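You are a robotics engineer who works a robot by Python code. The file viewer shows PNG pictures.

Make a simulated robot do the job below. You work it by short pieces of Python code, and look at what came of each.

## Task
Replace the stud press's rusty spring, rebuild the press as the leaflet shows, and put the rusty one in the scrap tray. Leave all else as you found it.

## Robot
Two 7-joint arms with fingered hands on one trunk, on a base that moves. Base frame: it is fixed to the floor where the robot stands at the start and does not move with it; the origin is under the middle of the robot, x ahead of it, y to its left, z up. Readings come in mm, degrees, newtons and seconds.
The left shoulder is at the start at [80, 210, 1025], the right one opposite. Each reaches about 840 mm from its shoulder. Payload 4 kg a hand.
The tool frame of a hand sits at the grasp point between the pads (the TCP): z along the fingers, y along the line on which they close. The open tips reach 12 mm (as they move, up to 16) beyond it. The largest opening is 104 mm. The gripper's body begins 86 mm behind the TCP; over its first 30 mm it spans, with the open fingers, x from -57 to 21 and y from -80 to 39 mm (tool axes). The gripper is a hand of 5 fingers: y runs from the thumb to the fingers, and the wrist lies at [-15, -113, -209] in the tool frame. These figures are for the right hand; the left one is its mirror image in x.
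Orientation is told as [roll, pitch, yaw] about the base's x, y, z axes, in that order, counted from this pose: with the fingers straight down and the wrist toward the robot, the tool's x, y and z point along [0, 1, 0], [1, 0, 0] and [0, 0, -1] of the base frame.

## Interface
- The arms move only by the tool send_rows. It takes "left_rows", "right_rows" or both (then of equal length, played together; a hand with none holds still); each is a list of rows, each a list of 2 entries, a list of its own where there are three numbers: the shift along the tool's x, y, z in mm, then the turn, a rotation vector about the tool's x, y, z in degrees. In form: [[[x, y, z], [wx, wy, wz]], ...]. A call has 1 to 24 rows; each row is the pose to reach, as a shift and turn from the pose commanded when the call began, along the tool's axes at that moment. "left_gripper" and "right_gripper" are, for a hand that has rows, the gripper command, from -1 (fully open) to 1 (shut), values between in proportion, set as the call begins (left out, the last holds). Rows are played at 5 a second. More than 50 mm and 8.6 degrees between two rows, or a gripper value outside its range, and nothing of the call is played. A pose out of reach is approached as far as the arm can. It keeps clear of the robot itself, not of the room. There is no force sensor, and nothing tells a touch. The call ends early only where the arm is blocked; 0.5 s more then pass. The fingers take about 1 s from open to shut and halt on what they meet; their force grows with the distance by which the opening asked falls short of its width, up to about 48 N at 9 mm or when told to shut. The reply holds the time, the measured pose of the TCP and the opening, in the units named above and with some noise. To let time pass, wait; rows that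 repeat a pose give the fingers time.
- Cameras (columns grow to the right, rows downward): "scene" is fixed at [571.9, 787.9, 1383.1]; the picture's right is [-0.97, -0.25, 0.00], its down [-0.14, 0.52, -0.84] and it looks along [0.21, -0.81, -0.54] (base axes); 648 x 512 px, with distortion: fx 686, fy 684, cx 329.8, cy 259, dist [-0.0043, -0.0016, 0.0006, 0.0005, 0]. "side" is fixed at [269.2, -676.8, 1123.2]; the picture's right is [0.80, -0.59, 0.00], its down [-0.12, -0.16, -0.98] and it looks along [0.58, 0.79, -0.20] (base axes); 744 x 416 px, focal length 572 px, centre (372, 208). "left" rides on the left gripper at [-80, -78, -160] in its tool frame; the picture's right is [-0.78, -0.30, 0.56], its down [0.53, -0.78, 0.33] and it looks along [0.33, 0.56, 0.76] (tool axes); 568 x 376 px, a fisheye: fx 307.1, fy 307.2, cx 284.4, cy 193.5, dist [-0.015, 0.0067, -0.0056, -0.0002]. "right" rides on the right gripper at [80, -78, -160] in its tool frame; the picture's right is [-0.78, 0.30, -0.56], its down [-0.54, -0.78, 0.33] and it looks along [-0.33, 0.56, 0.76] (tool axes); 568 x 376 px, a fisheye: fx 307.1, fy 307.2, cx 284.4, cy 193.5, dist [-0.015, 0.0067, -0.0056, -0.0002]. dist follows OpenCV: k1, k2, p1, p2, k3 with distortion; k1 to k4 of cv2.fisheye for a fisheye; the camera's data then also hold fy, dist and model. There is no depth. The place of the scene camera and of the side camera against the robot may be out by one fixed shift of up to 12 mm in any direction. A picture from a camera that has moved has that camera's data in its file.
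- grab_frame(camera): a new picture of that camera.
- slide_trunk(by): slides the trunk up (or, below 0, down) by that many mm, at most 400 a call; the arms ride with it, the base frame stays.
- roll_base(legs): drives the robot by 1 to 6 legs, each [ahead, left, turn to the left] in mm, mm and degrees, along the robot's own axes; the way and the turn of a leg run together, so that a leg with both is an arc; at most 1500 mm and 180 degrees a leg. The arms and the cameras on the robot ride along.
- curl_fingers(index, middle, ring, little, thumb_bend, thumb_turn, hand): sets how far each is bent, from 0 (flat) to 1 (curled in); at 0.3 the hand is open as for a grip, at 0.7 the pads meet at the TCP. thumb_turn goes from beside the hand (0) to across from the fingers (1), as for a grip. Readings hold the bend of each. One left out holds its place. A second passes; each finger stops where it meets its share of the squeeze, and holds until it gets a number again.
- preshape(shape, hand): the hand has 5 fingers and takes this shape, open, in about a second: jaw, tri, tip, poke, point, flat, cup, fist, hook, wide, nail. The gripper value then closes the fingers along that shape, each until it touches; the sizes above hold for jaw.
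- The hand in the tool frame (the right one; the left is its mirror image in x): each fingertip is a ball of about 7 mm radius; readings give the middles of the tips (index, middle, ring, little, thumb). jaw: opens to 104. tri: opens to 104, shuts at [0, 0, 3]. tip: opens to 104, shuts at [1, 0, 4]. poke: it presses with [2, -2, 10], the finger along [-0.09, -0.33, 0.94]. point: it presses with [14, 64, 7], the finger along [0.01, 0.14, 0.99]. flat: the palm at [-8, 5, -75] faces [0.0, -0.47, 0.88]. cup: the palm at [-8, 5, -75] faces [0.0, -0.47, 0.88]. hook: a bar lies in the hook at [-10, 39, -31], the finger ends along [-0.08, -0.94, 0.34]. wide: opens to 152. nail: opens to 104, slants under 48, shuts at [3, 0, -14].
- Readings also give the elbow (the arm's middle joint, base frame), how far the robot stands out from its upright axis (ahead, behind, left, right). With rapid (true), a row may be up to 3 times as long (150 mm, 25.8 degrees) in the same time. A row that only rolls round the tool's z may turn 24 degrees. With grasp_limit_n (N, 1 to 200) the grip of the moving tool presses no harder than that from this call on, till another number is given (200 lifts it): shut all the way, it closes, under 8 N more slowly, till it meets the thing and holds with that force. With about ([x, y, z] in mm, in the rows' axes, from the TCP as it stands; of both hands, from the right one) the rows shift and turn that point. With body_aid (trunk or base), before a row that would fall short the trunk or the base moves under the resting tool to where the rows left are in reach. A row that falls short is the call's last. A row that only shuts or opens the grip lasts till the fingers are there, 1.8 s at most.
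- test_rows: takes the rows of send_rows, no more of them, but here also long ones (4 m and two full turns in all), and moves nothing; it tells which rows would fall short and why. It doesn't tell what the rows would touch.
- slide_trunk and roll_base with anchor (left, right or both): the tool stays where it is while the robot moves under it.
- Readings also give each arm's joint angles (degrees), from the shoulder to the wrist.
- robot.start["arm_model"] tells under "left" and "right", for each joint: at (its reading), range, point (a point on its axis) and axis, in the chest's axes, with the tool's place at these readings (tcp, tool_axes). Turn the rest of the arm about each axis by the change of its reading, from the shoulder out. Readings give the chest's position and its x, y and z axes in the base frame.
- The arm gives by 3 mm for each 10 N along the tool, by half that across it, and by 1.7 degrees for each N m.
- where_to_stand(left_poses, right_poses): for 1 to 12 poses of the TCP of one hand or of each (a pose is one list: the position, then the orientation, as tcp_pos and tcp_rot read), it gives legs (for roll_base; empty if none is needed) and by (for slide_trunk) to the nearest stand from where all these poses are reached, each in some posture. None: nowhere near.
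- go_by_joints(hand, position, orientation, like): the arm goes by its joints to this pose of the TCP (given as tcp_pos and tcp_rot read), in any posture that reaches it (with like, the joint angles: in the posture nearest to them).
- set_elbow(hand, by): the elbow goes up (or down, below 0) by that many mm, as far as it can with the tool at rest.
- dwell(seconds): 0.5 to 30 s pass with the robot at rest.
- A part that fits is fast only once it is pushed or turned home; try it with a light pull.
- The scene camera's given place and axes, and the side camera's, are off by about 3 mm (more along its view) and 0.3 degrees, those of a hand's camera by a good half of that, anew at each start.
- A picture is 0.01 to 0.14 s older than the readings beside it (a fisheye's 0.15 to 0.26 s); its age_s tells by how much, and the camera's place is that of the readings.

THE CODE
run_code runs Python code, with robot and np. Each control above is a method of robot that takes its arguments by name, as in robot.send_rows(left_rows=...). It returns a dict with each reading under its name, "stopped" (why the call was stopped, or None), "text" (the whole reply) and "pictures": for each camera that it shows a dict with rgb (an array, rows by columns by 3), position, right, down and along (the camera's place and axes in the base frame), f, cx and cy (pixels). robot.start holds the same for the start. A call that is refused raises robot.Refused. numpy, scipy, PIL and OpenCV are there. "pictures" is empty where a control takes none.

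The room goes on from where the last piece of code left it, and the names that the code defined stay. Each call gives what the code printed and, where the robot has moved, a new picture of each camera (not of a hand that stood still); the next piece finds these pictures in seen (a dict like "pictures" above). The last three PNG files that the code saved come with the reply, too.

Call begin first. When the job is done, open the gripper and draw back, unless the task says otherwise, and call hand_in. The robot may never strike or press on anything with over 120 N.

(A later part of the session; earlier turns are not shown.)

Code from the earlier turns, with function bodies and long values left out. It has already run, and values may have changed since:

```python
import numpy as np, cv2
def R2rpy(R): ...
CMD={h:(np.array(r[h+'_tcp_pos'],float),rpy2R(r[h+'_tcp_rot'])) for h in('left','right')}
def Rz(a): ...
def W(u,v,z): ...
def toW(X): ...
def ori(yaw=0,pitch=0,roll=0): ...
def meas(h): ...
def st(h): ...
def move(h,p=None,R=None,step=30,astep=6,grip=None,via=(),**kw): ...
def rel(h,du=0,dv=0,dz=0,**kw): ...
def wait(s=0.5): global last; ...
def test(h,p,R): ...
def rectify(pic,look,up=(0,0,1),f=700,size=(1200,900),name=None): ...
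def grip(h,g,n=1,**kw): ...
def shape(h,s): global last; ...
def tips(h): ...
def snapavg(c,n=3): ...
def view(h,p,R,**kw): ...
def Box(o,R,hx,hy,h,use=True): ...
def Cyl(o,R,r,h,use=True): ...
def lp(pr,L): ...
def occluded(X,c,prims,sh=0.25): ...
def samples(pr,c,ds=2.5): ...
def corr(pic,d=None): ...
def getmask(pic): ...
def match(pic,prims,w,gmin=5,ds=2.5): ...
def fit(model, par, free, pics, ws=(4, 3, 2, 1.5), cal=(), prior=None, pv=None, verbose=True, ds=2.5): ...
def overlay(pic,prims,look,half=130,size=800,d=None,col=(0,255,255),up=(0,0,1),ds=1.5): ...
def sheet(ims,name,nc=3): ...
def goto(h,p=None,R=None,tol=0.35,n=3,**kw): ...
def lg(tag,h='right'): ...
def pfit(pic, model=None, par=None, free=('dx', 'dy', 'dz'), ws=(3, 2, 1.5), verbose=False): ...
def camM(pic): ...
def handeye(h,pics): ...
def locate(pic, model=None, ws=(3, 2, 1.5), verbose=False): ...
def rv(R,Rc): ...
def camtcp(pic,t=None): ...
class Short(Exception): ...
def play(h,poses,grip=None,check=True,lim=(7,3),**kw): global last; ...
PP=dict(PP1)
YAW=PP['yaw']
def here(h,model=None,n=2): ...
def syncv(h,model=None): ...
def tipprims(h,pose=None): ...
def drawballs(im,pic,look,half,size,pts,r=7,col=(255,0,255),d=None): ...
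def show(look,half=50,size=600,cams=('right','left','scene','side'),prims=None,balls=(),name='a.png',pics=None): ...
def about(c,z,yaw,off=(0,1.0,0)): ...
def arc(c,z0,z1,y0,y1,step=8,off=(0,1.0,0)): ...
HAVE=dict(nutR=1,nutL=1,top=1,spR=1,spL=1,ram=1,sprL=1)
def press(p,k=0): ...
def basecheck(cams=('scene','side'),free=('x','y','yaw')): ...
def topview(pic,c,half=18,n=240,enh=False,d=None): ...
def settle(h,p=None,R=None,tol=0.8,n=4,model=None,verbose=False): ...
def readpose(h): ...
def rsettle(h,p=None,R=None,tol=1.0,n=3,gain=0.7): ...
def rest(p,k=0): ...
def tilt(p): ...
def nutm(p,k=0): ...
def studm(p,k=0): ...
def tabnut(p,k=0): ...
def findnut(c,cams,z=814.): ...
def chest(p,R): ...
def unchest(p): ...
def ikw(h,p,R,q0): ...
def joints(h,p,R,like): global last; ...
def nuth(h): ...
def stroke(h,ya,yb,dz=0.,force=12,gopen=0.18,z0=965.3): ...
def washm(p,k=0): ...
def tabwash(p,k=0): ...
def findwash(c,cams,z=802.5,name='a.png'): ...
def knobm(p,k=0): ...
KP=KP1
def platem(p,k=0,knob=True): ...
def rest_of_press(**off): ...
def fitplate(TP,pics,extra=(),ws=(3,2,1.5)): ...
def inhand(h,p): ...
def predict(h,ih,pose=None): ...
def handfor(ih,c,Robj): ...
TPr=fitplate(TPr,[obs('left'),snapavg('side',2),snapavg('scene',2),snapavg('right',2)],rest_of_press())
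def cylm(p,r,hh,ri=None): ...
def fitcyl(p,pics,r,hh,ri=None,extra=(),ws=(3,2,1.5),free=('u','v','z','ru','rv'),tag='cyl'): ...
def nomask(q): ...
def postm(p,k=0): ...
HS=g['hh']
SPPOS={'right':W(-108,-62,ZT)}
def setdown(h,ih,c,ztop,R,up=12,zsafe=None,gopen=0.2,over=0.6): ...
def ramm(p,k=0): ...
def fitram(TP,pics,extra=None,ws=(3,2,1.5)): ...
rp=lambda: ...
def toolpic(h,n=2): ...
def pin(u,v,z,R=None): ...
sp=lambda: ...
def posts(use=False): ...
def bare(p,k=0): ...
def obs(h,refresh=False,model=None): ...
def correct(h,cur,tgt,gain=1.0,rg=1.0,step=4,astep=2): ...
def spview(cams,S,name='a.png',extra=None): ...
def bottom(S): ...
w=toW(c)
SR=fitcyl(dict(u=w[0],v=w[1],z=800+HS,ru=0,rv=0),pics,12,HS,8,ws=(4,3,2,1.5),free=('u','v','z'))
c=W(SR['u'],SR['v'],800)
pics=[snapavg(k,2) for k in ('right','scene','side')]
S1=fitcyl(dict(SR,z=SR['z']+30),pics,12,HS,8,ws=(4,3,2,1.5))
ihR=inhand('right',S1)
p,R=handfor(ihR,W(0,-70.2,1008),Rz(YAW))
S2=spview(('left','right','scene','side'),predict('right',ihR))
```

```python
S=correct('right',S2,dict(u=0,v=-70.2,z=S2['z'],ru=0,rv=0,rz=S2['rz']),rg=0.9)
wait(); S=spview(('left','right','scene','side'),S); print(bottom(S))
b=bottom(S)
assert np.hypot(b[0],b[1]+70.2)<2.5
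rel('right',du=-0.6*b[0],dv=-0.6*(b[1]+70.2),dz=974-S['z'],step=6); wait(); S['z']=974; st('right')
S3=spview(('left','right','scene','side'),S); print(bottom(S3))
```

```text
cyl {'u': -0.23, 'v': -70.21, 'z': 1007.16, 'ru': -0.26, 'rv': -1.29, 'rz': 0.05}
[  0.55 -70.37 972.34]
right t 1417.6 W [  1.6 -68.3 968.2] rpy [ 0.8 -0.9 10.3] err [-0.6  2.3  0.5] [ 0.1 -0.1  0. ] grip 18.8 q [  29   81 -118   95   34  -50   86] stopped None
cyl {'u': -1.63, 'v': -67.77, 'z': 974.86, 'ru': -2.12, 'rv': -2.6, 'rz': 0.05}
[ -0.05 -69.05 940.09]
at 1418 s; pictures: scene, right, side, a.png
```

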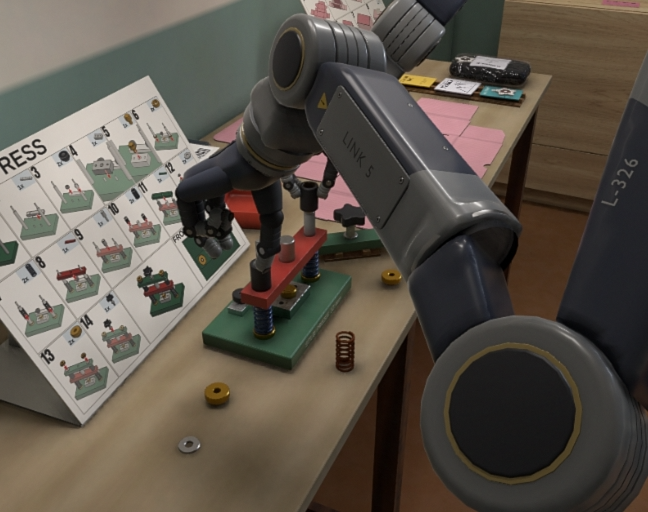

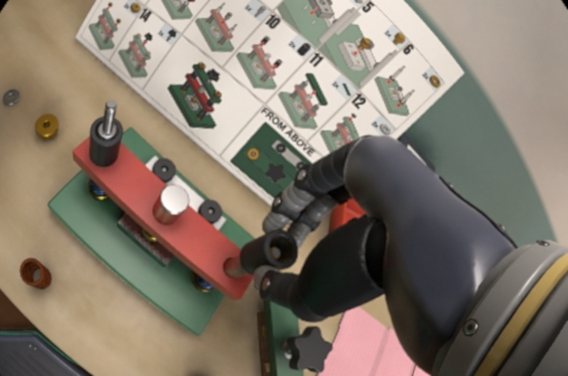

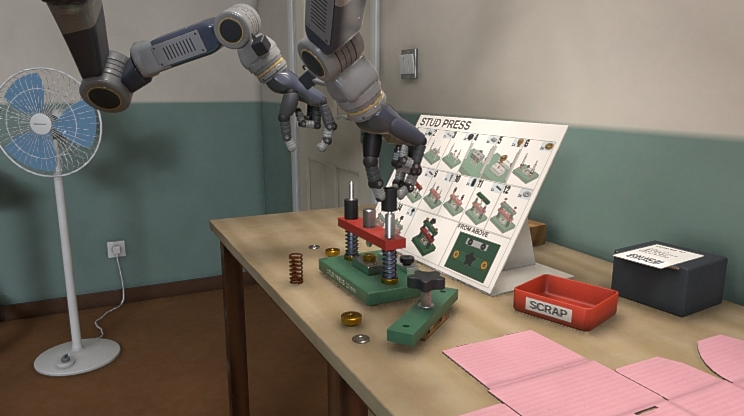

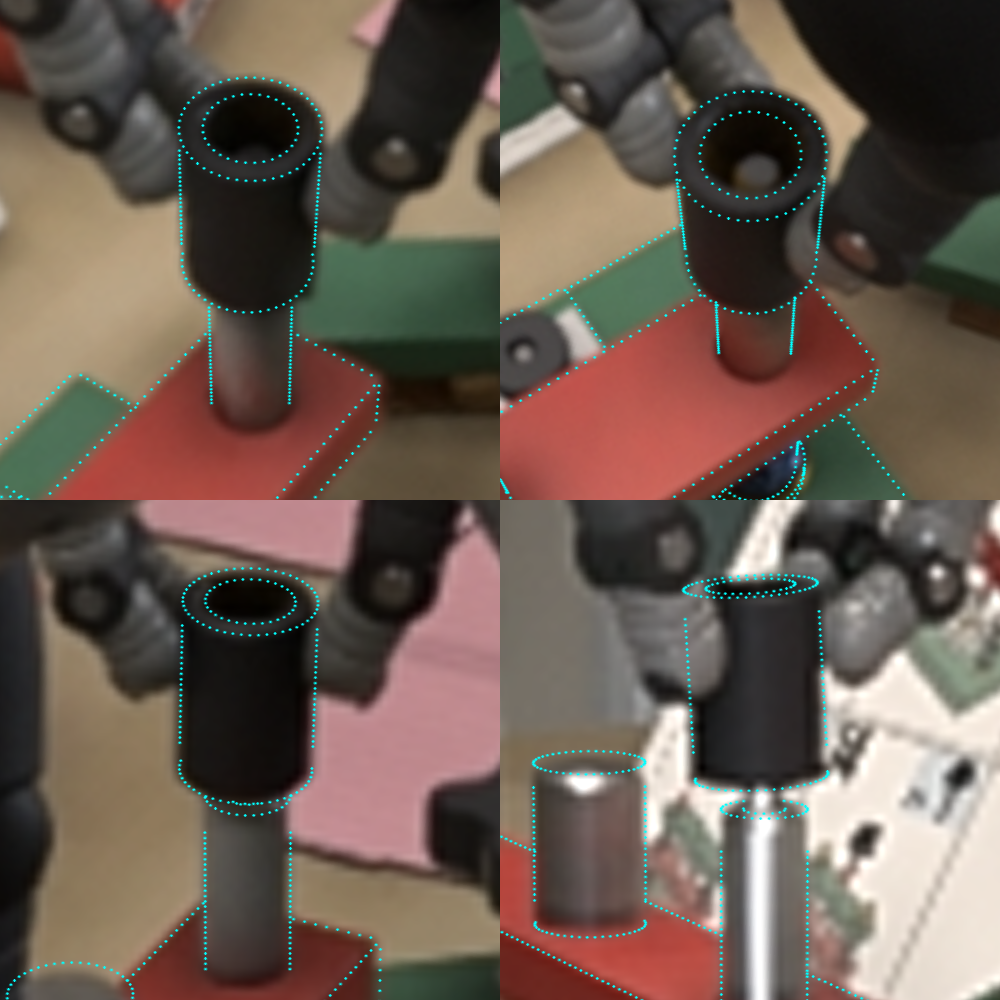

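```python
S=correct('right',S3,dict(u=0,v=-70.2,z=S3['z']-2,ru=0,rv=0,rz=S3['rz']),gain=0.75,rg=0.75)
wait(); S=spview(('left','right','scene','side'),S); b=bottom(S); print(b)
e=np.array([b[0],b[1]+70.2]); print(e)
if np.linalg.norm(e)<1.2:
    rel('right',du=-0.5*e[0],dv=-0.5*e[1],dz=-12,step=2); wait(); S['z']-=12; st('right')
    S4=spview(('left','right','scene','side'),S); print(bottom(S4))
```

```text
cyl {'u': 1.06, 'v': -68.67, 'z': 972.56, 'ru': -0.86, 'rv': -0.18, 'rz': 0.05}
[  1.17 -69.19 937.73]
[1.17 1.01]
at 1419 s; pictures: scene, side, a.png
```

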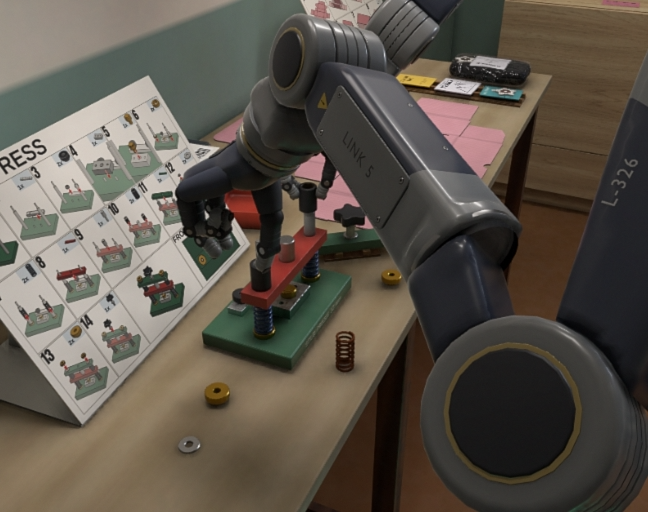

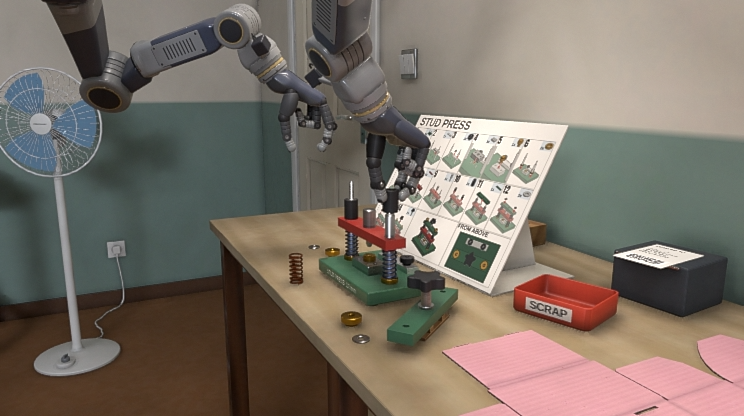

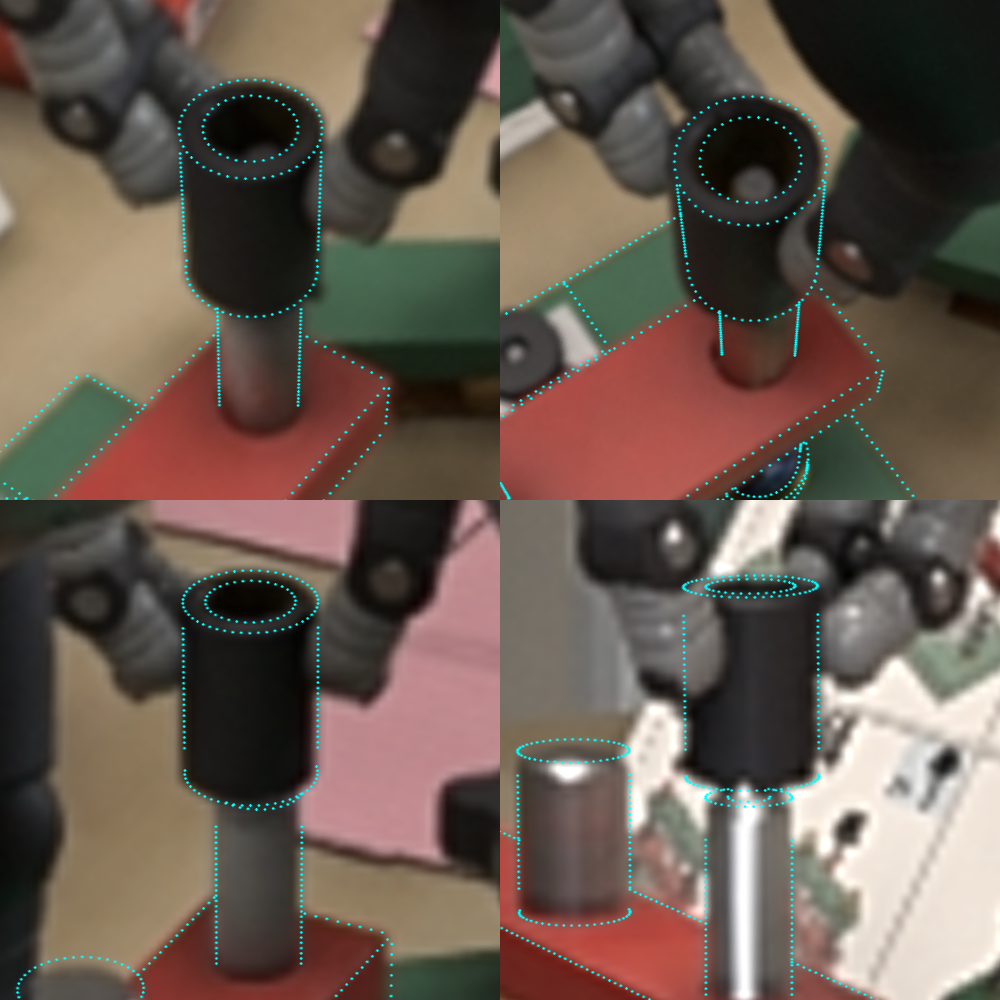

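```python
rel('right',du=-1.0,dv=-1.0,step=2); wait()
rel('right',dz=-11,step=1.5); wait(); S['z']-=11; S['u']-=1; S['v']-=1; st('right')
S4=spview(('left','right','scene','side'),S); print(bottom(S4))
```

```text
right t 1422.3 W [  0.8 -72.  955.1] rpy [ 2.4  0.6 10.2] err [-1.4  1.2  0.6] [-0.2 -0.3 -0.1] grip 17.4 q [  30   80 -119   93   36  -47   84] stopped None
cyl {'u': -0.64, 'v': -71.5, 'z': 962.13, 'ru': 1.58, 'rv': -0.21, 'rz': 0.05}
[ -0.51 -70.54 927.31]
at 1422 s; pictures: scene, right, side, a.png
```

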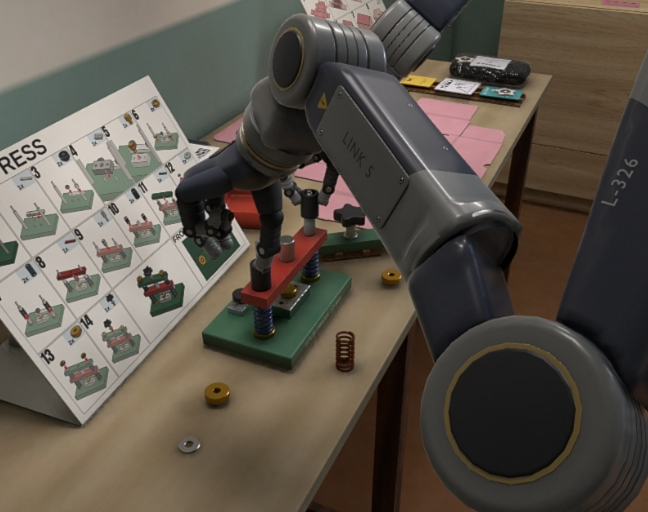

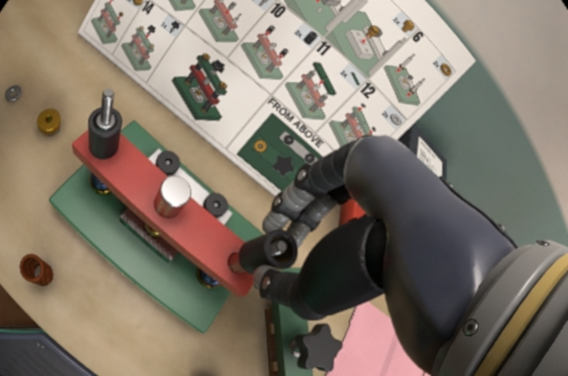

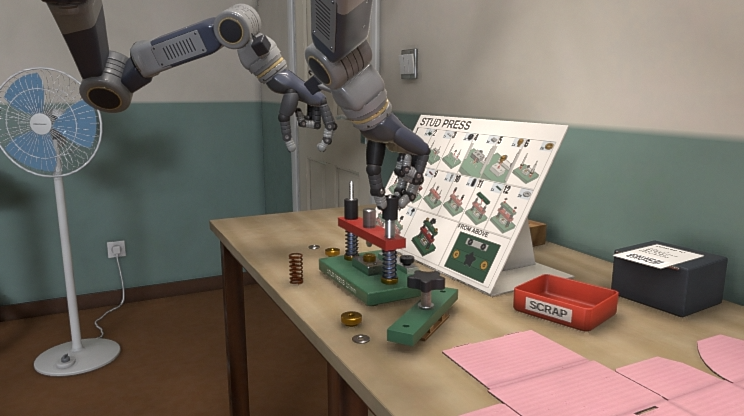

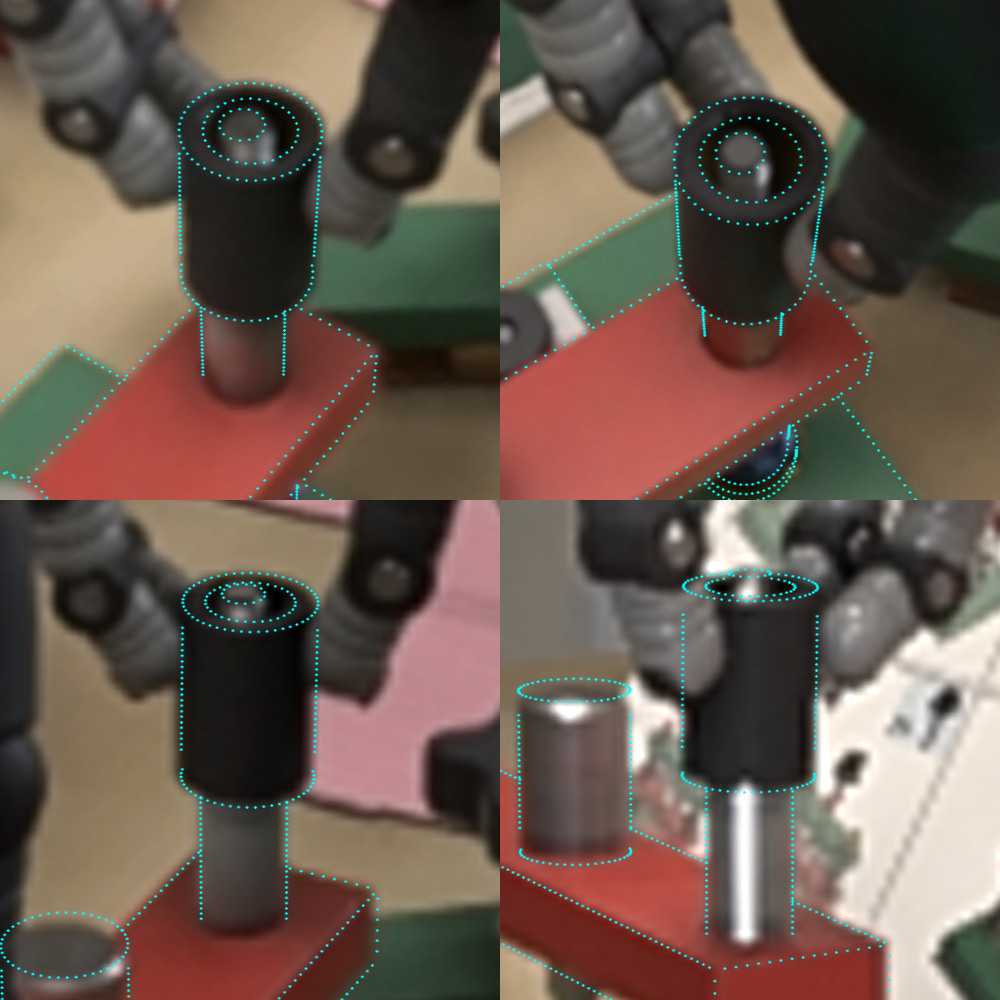

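```python
S=correct('right',S4,dict(u=0,v=-70.2,z=S4['z']-3,ru=0,rv=0,rz=S4['rz']),gain=0.8,rg=0.8)
rel('right',dz=-(S['z']-933.2),step=2.5); wait(); st('right')
S['z']=933
S5=spview(('left','right','scene','side'),S); print(bottom(S5))
```

```text
right t 1426.2 W [  3.1 -69.8 927.4] rpy [ 1.3  0.7 10.3] err [0.4 2.5 1.8] [-0.  -0.6  0.1] grip 18.0 q [  28   76 -121   88   32  -46   85] stopped None
cyl {'u': 0.8, 'v': -70.3, 'z': 933.72, 'ru': 1.5, 'rv': 1.22, 'rz': 0.05}
[  0.06 -69.39 898.91]
at 1426 s; pictures: scene, right, side, a.png
```

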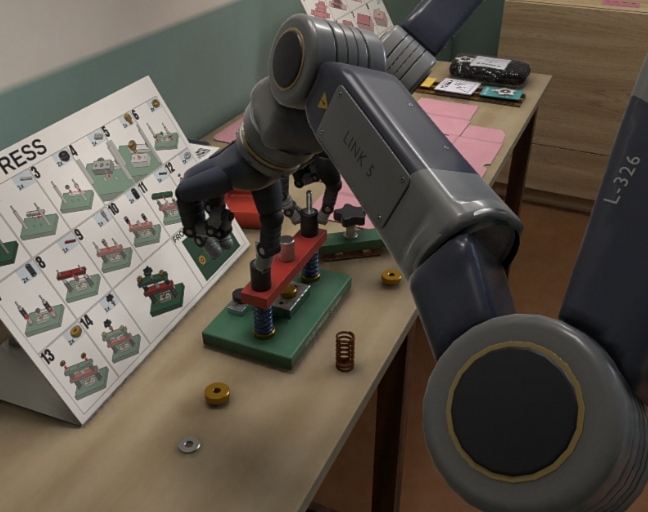

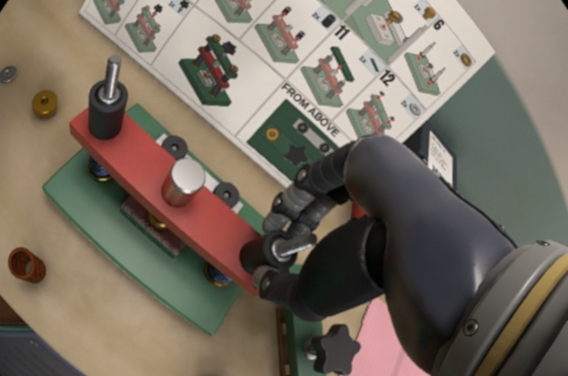

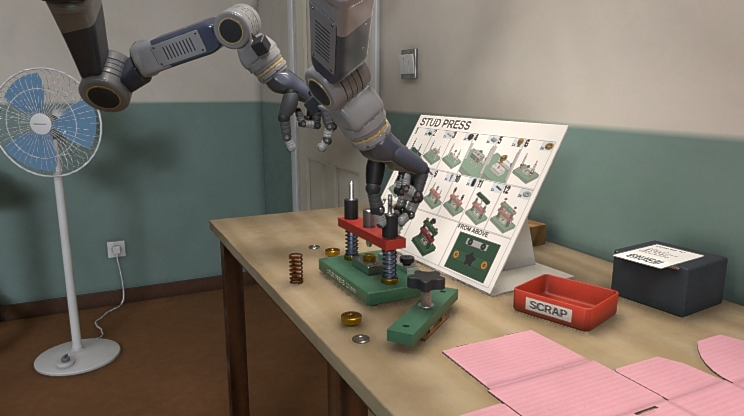

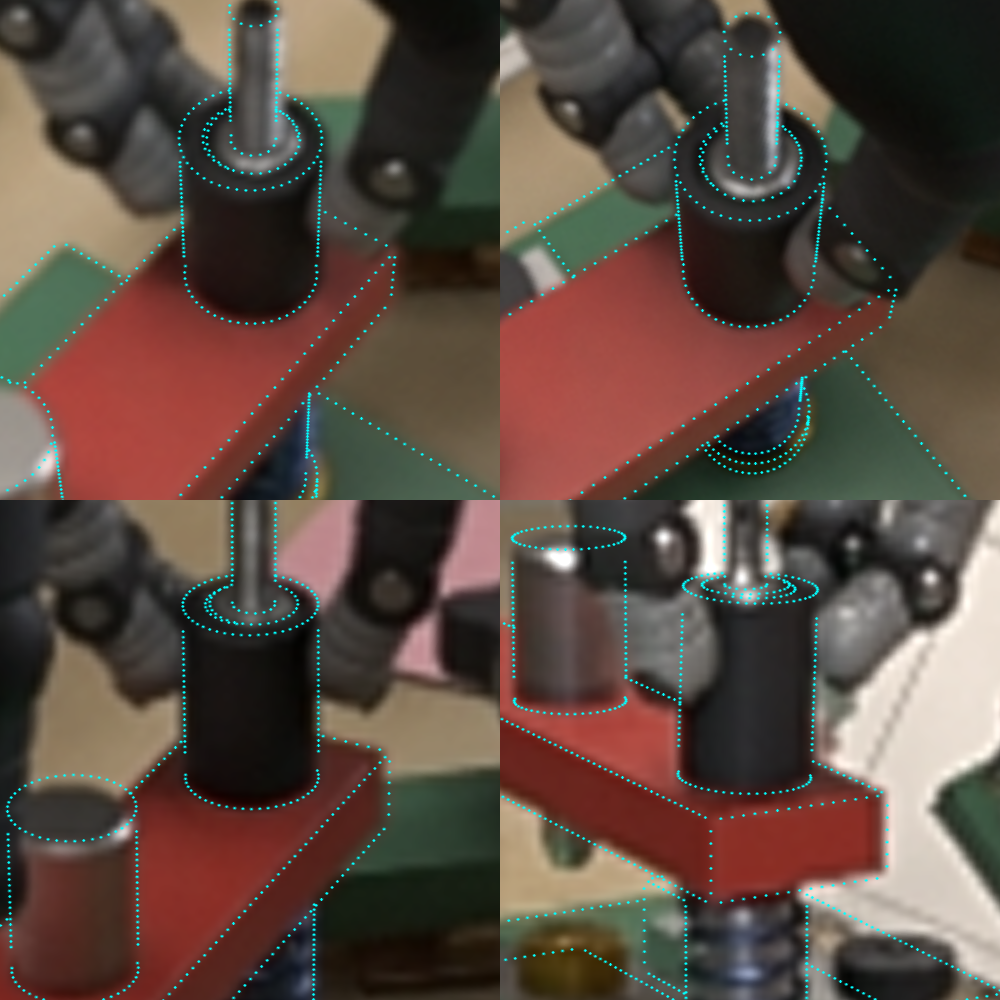

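```python
rel('right',dz=-0.6,step=1); grip('right',0.22,grasp_limit_n=8); wait()
rel('right',dz=75,step=12); HAVE['spR']=1
move('right',W(-10,-194.5,1000),ori(-20),step=25); st('right')
basecheck()
pics=[snapavg(k,2) for k in ('left','scene','side')]
for s in (1,-1): fitcyl(dict(u=0,v=s*70.2,z=933,ru=0,rv=0),pics,12,HS,8,extra=rest_of_press(spL=0,spR=0)+posts(False),free=('u','v','z'))
sheet([overlay(q,press(PP)+posts(True),W(0,0,900),half=110,size=600) for q in pics],'a.png')
pics=[snapavg(k,2) for k in ('right','scene','side')]
TPr2=fitplate(TPr,pics)
sheet([overlay(q,platem(TPr2),W(TPr2['u'],TPr2['v'],835),half=110,size=600) for q in pics],'b.png')
```

```text
right t 1431.9 W [ -10.1 -193.4 1000.6] rpy [  0.2  -0.1 -19.8] err [-0.1  1.1  0.6] [ 0.2 -0.2  0.2] grip 41.6 q [  43   86 -118  103   38  -66  102] stopped None
press shift [0.37 0.42] yaw 0.23 {}
cyl {'u': -0.41, 'v': 70.05, 'z': 933.34, 'ru': 0.0, 'rv': 0.0}
cyl {'u': -0.41, 'v': -70.73, 'z': 933.38, 'ru': 0.0, 'rv': 0.0}
plate {'u': -12.3, 'v': -194.6, 'z': 828.04, 'ru': 0.25, 'rv': -0.25, 'rz': -53.4}
at 1432 s; pictures: scene, right, side, a.png, b.png
```

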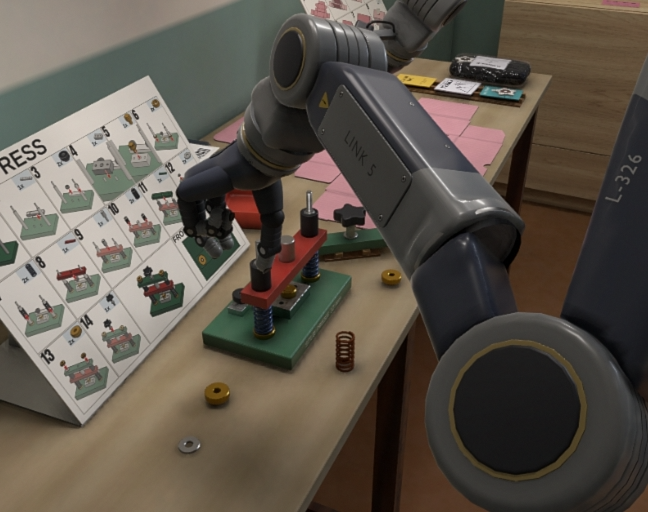

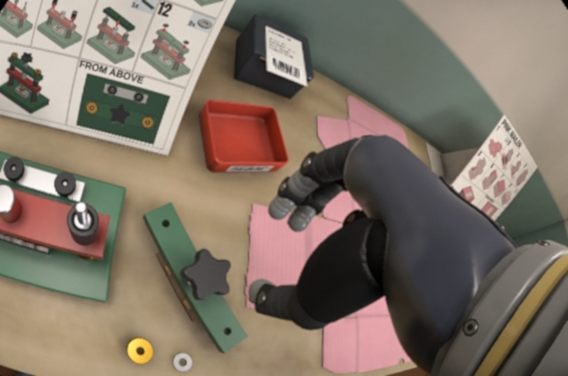

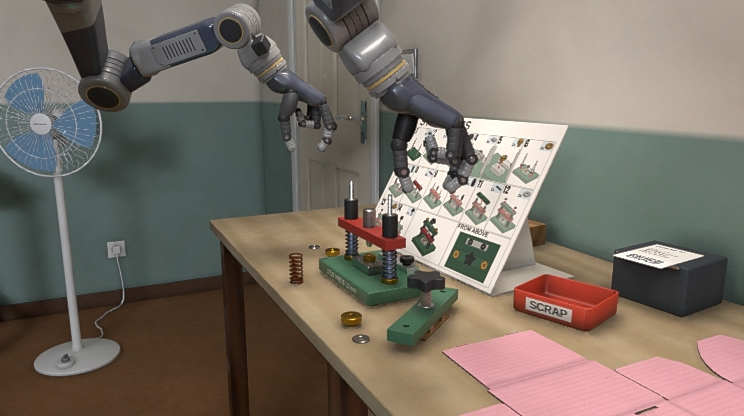

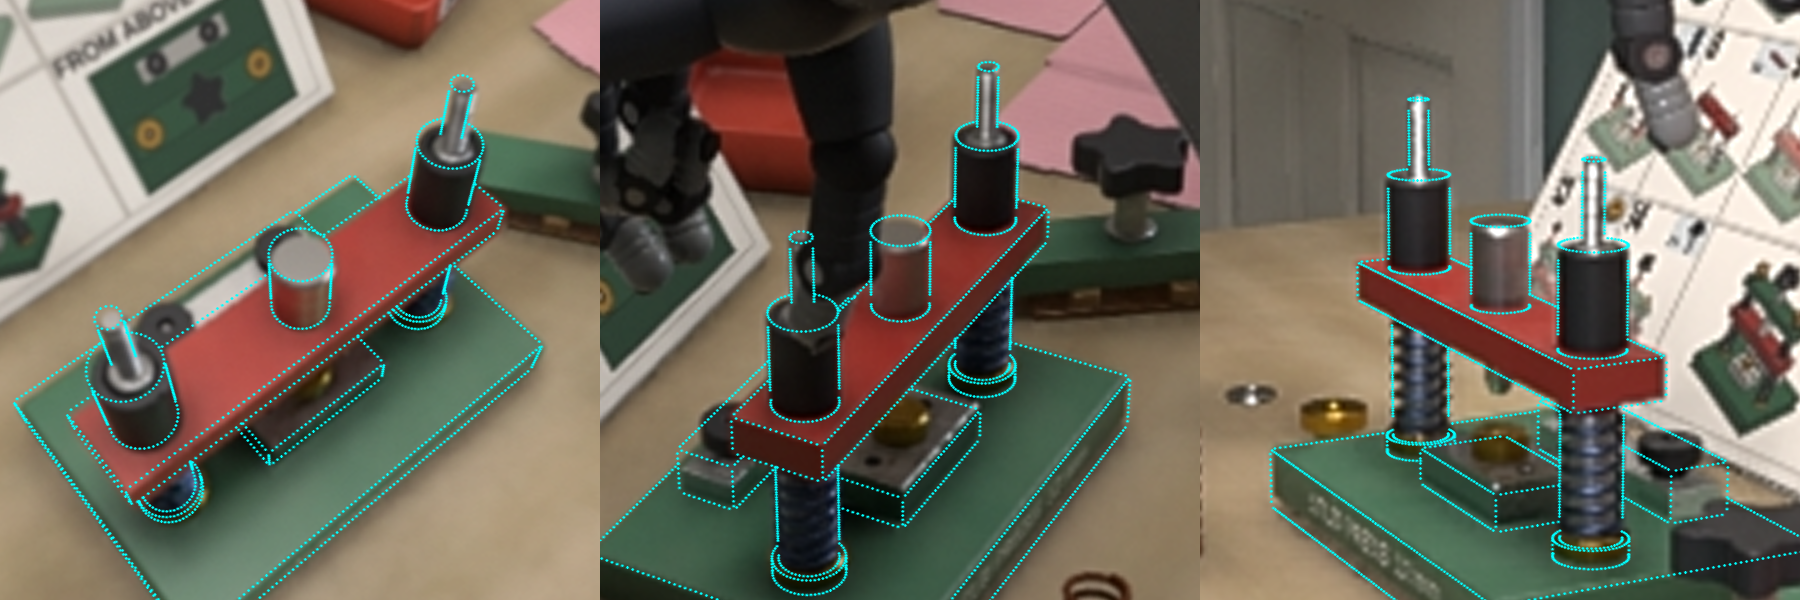

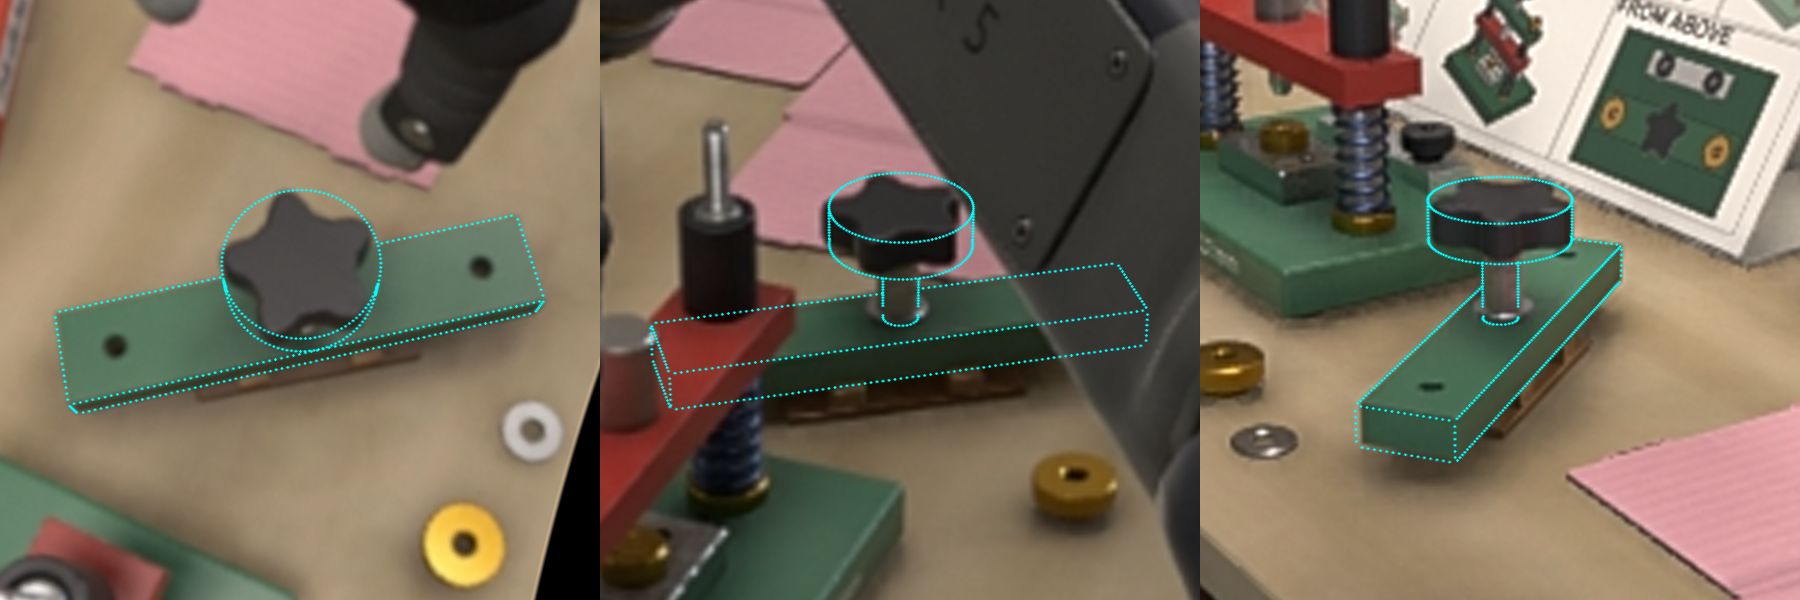

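```python
grip('right',-0.25,grasp_limit_n=30)
move('left',W(-60,200,1020),ori(-10),step=25)
move('right',W(-10,-194.5,915),ori(-53.2),step=20); print(rsettle('right')); st('right'); tips('right')
pics=[snapavg(k,2) for k in ('right','scene','side')]
TPr2=fitplate(TPr,pics,extra=rest_of_press())
def knobat(T):
    R=tilt(T); c=W(T['u'],T['v'],T['z']); z0=KP['z0']-PP['zt']; z1=KP['z1']-PP['zt']
    return [Cyl(c+R@np.array([KP['rl']*np.cos(a),KP['rl']*np.sin(a),z0]),R,KP['r'],z1-z0) for a in np.radians(KP['a']+T.get('ka',0)+72*np.arange(5))]+[Cyl(c+R[:,2]*(z0-.3),R,19.5,z1-z0+.6,False)]
sheet([overlay(q,platem(TPr2,knob=False)+knobat(TPr2),W(TPr2['u'],TPr2['v'],855),half=100,size=600) for q in pics],'b.png')
```

```text
[0.47 0.51 0.7 ]
right t 1437.4 W [  -9.9 -194.2  916.1] rpy [  0.3   0.1 -53.5] err [0.1 0.3 1.1] [ 0.3 -0.2 -0.3] grip 64.3 q [  31   69 -115   84   36  -84  126] stopped None
tri 64.3 [0.45, 0.45, 0.95, 0.96, 0.45, 1.0] [[8.6, 38.9, 2.2], [-8.6, 40.0, 3.2], [-25.1, -7.1, -56.0], [-35.4, -8.2, -61.9], [-0.2, -41.1, 2.8]]
plate {'u': -10.71, 'v': -193.85, 'z': 828.24, 'ru': 0.06, 'rv': -0.05, 'rz': -53.03}
at 1437 s; pictures: scene, right, left, side, b.png
```

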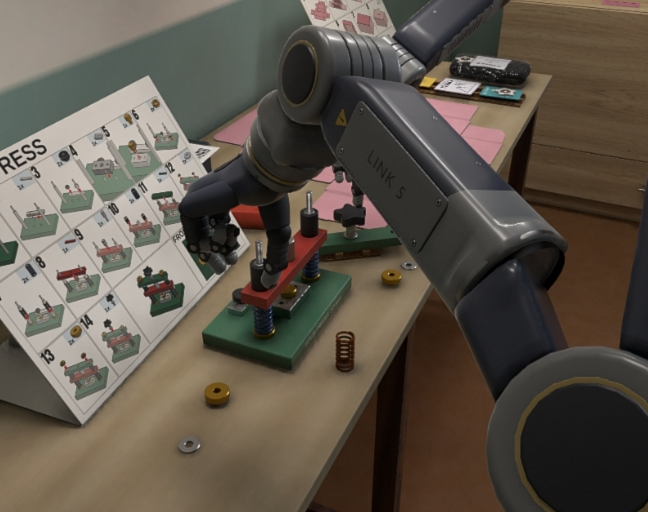

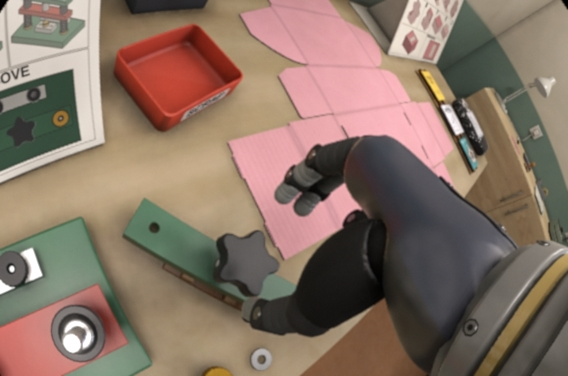

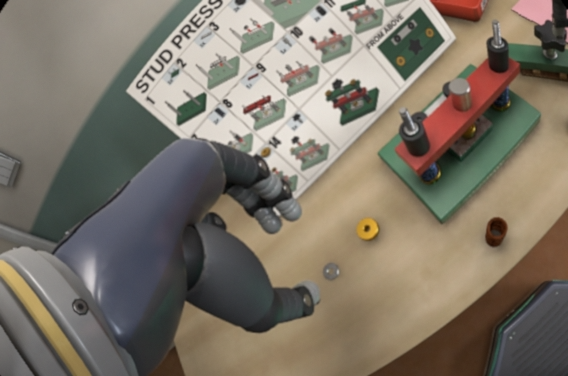

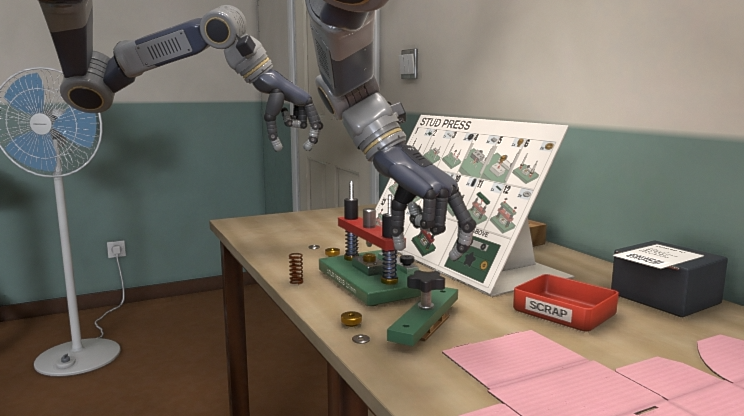

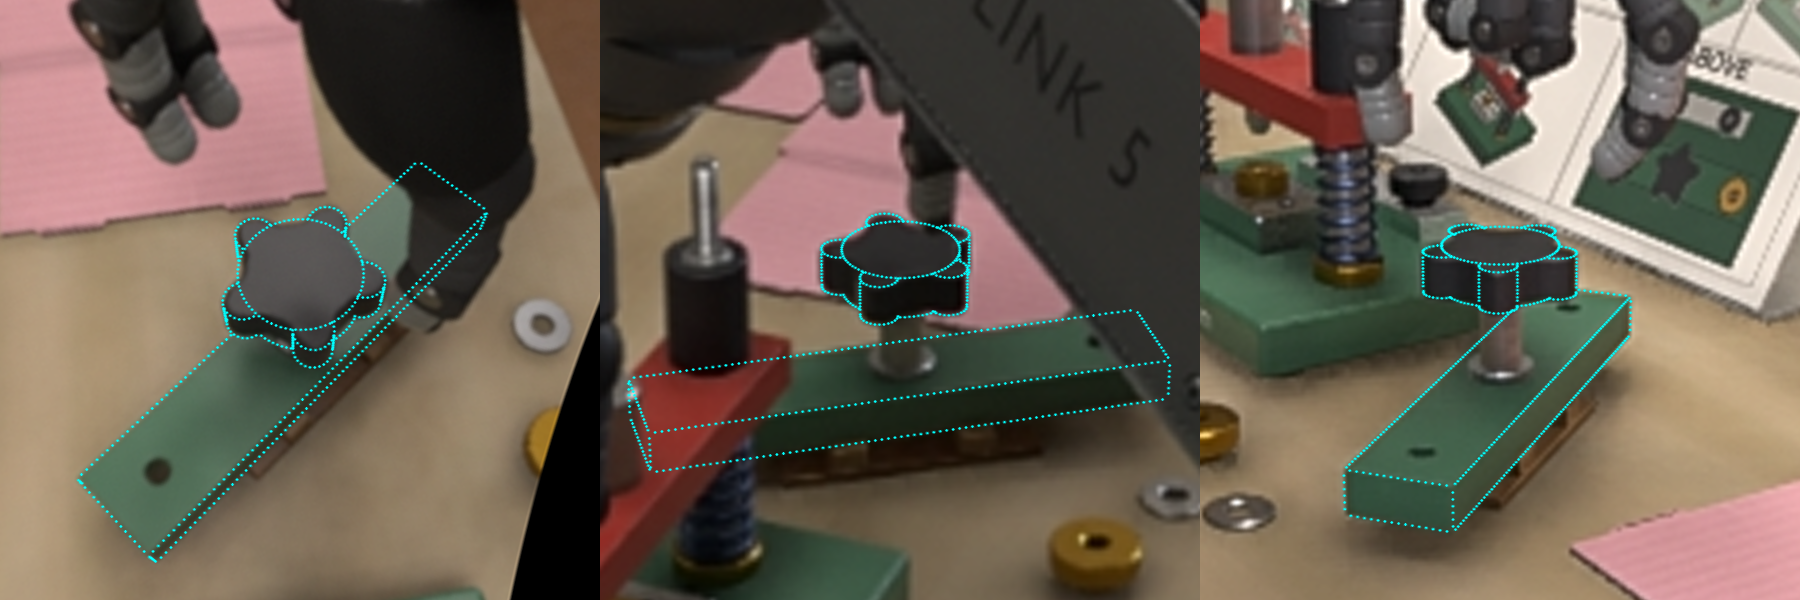

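```python
move('right',W(-9.9,-195.0,885),ori(-53.1),step=10); print(rsettle('right'))
move('right',W(-9.9,-195.0,870.4),step=5); print(rsettle('right')); st('right')
grip('right',1,grasp_limit_n=30); wait(); tips('right'); st('right')
pics=[snapavg(k,2) for k in ('right','scene','side')]
T0=fitplate(TPr2,pics,extra=rest_of_press())
sheet([drawballs(overlay(q,platem(T0,knob=False)+knobat(T0),W(T0['u'],T0['v'],860),half=60,size=600),q,W(T0['u'],T0['v'],860),60,600,[]) for q in pics],'b.png')
```

```text
[-0.21  0.01 -0.36]
[-0.13  0.4  -0.  ]
right t 1441.5 W [ -10.  -194.6  871. ] rpy [ -0.4  -0.2 -53. ] err [-0.1  0.4  0.6] [-0.4  0.2  0.1] grip 64.3 q [  28   64 -118   77   34  -80  127] stopped None
tri 34.6 [0.55, 0.55, 1.0, 1.0, 0.55, 1.0] [[10.0, 26.2, 3.5], [-8.8, 26.2, 3.7], [-25.0, -7.1, -63.1], [-35.3, -6.6, -68.0], [-0.1, -28.6, 3.6]]
right t 1443.6 W [ -10.1 -193.9  871. ] rpy [ -0.4  -0.2 -53. ] err [-0.2  1.1  0.6] [-0.4  0.2  0.1] grip 34.6 q [  28   64 -118   77   34  -80  127] stopped None
plate {'u': -11.29, 'v': -194.65, 'z': 828.31, 'ru': 0.03, 'rv': 0.15, 'rz': -52.98}
at 1444 s; pictures: scene, right, side, b.png
```

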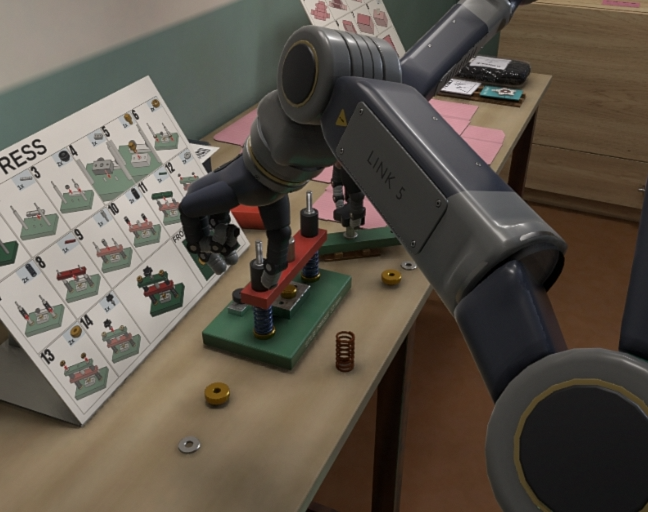

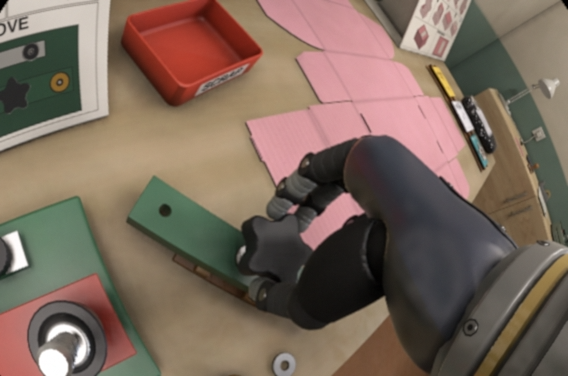

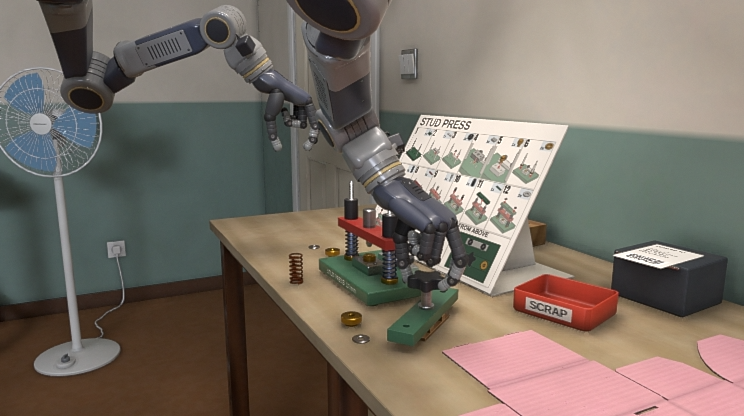

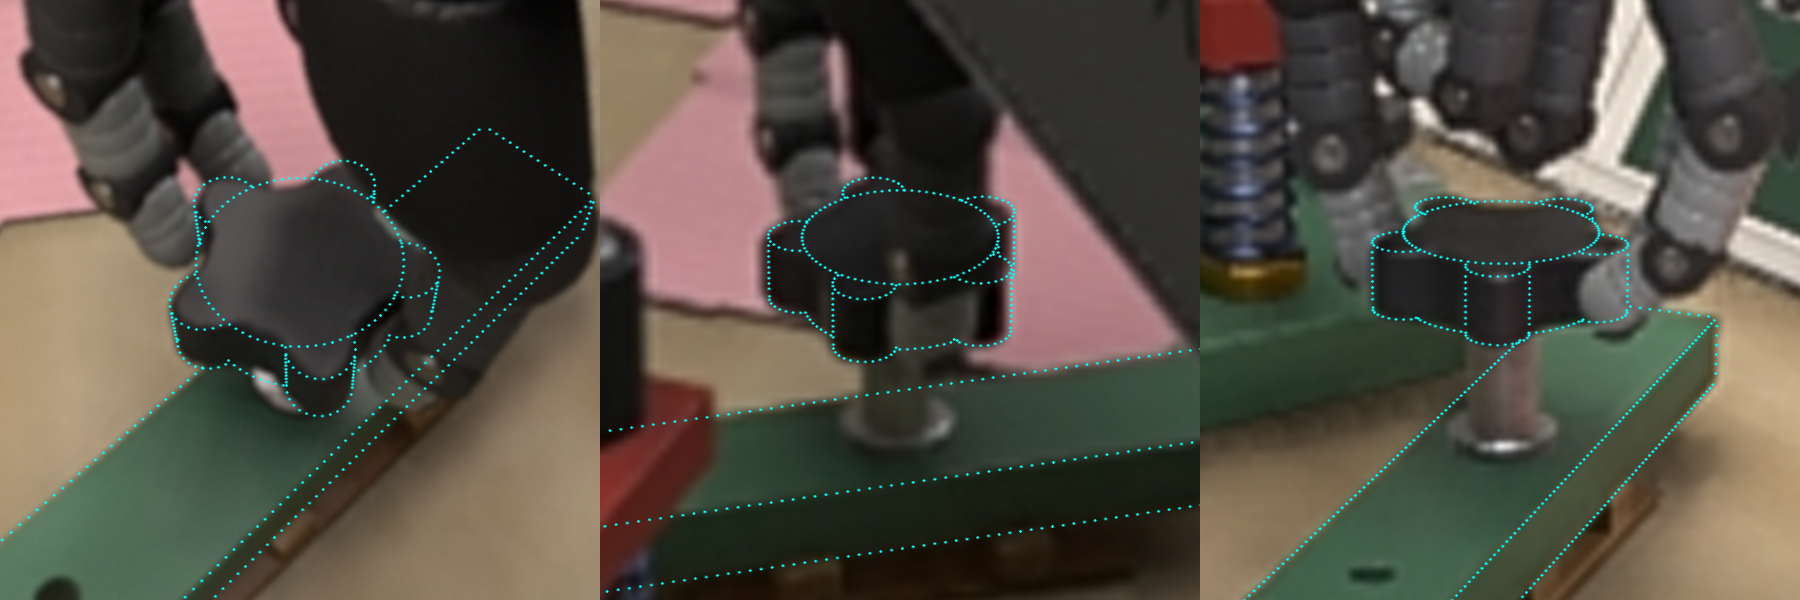

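```python
rel('right',dz=20,step=3); wait(1.0); st('right'); tips('right')
pics=[snapavg(k,2) for k in ('right','scene','side')]
T1=fitplate(dict(T0,z=T0['z']+toW(meas('right')[0])[2]-870.5),pics,extra=rest_of_press(),ws=(4,3,2,1.5))
sheet([overlay(q,platem(T1,knob=False)+knobat(T1),W(T1['u'],T1['v'],860),half=100,size=600) for q in pics],'b.png')
ihT=inhand('right',T1); print(ihT[0])
```

```text
right t 1446.4 W [  -9.5 -193.8  890.1] rpy [ -0.4  -0.2 -53. ] err [ 0.4  1.2 -0.3] [-0.4  0.2  0.1] grip 32.6 q [  29   66 -117   80   35  -82  127] stopped None
tri 32.6 [0.56, 0.55, 1.0, 1.0, 0.55, 1.0] [[9.5, 25.2, 4.7], [-8.8, 26.2, 3.7], [-25.3, -3.8, -66.4], [-36.2, -4.5, -70.4], [0.9, -26.4, 3.2]]
plate {'u': -9.69, 'v': -193.85, 'z': 846.67, 'ru': 0.64, 'rv': 0.29, 'rz': -52.34}
[ 0.04 -0.39 43.74]
at 1446 s; pictures: scene, right, side, b.png
```

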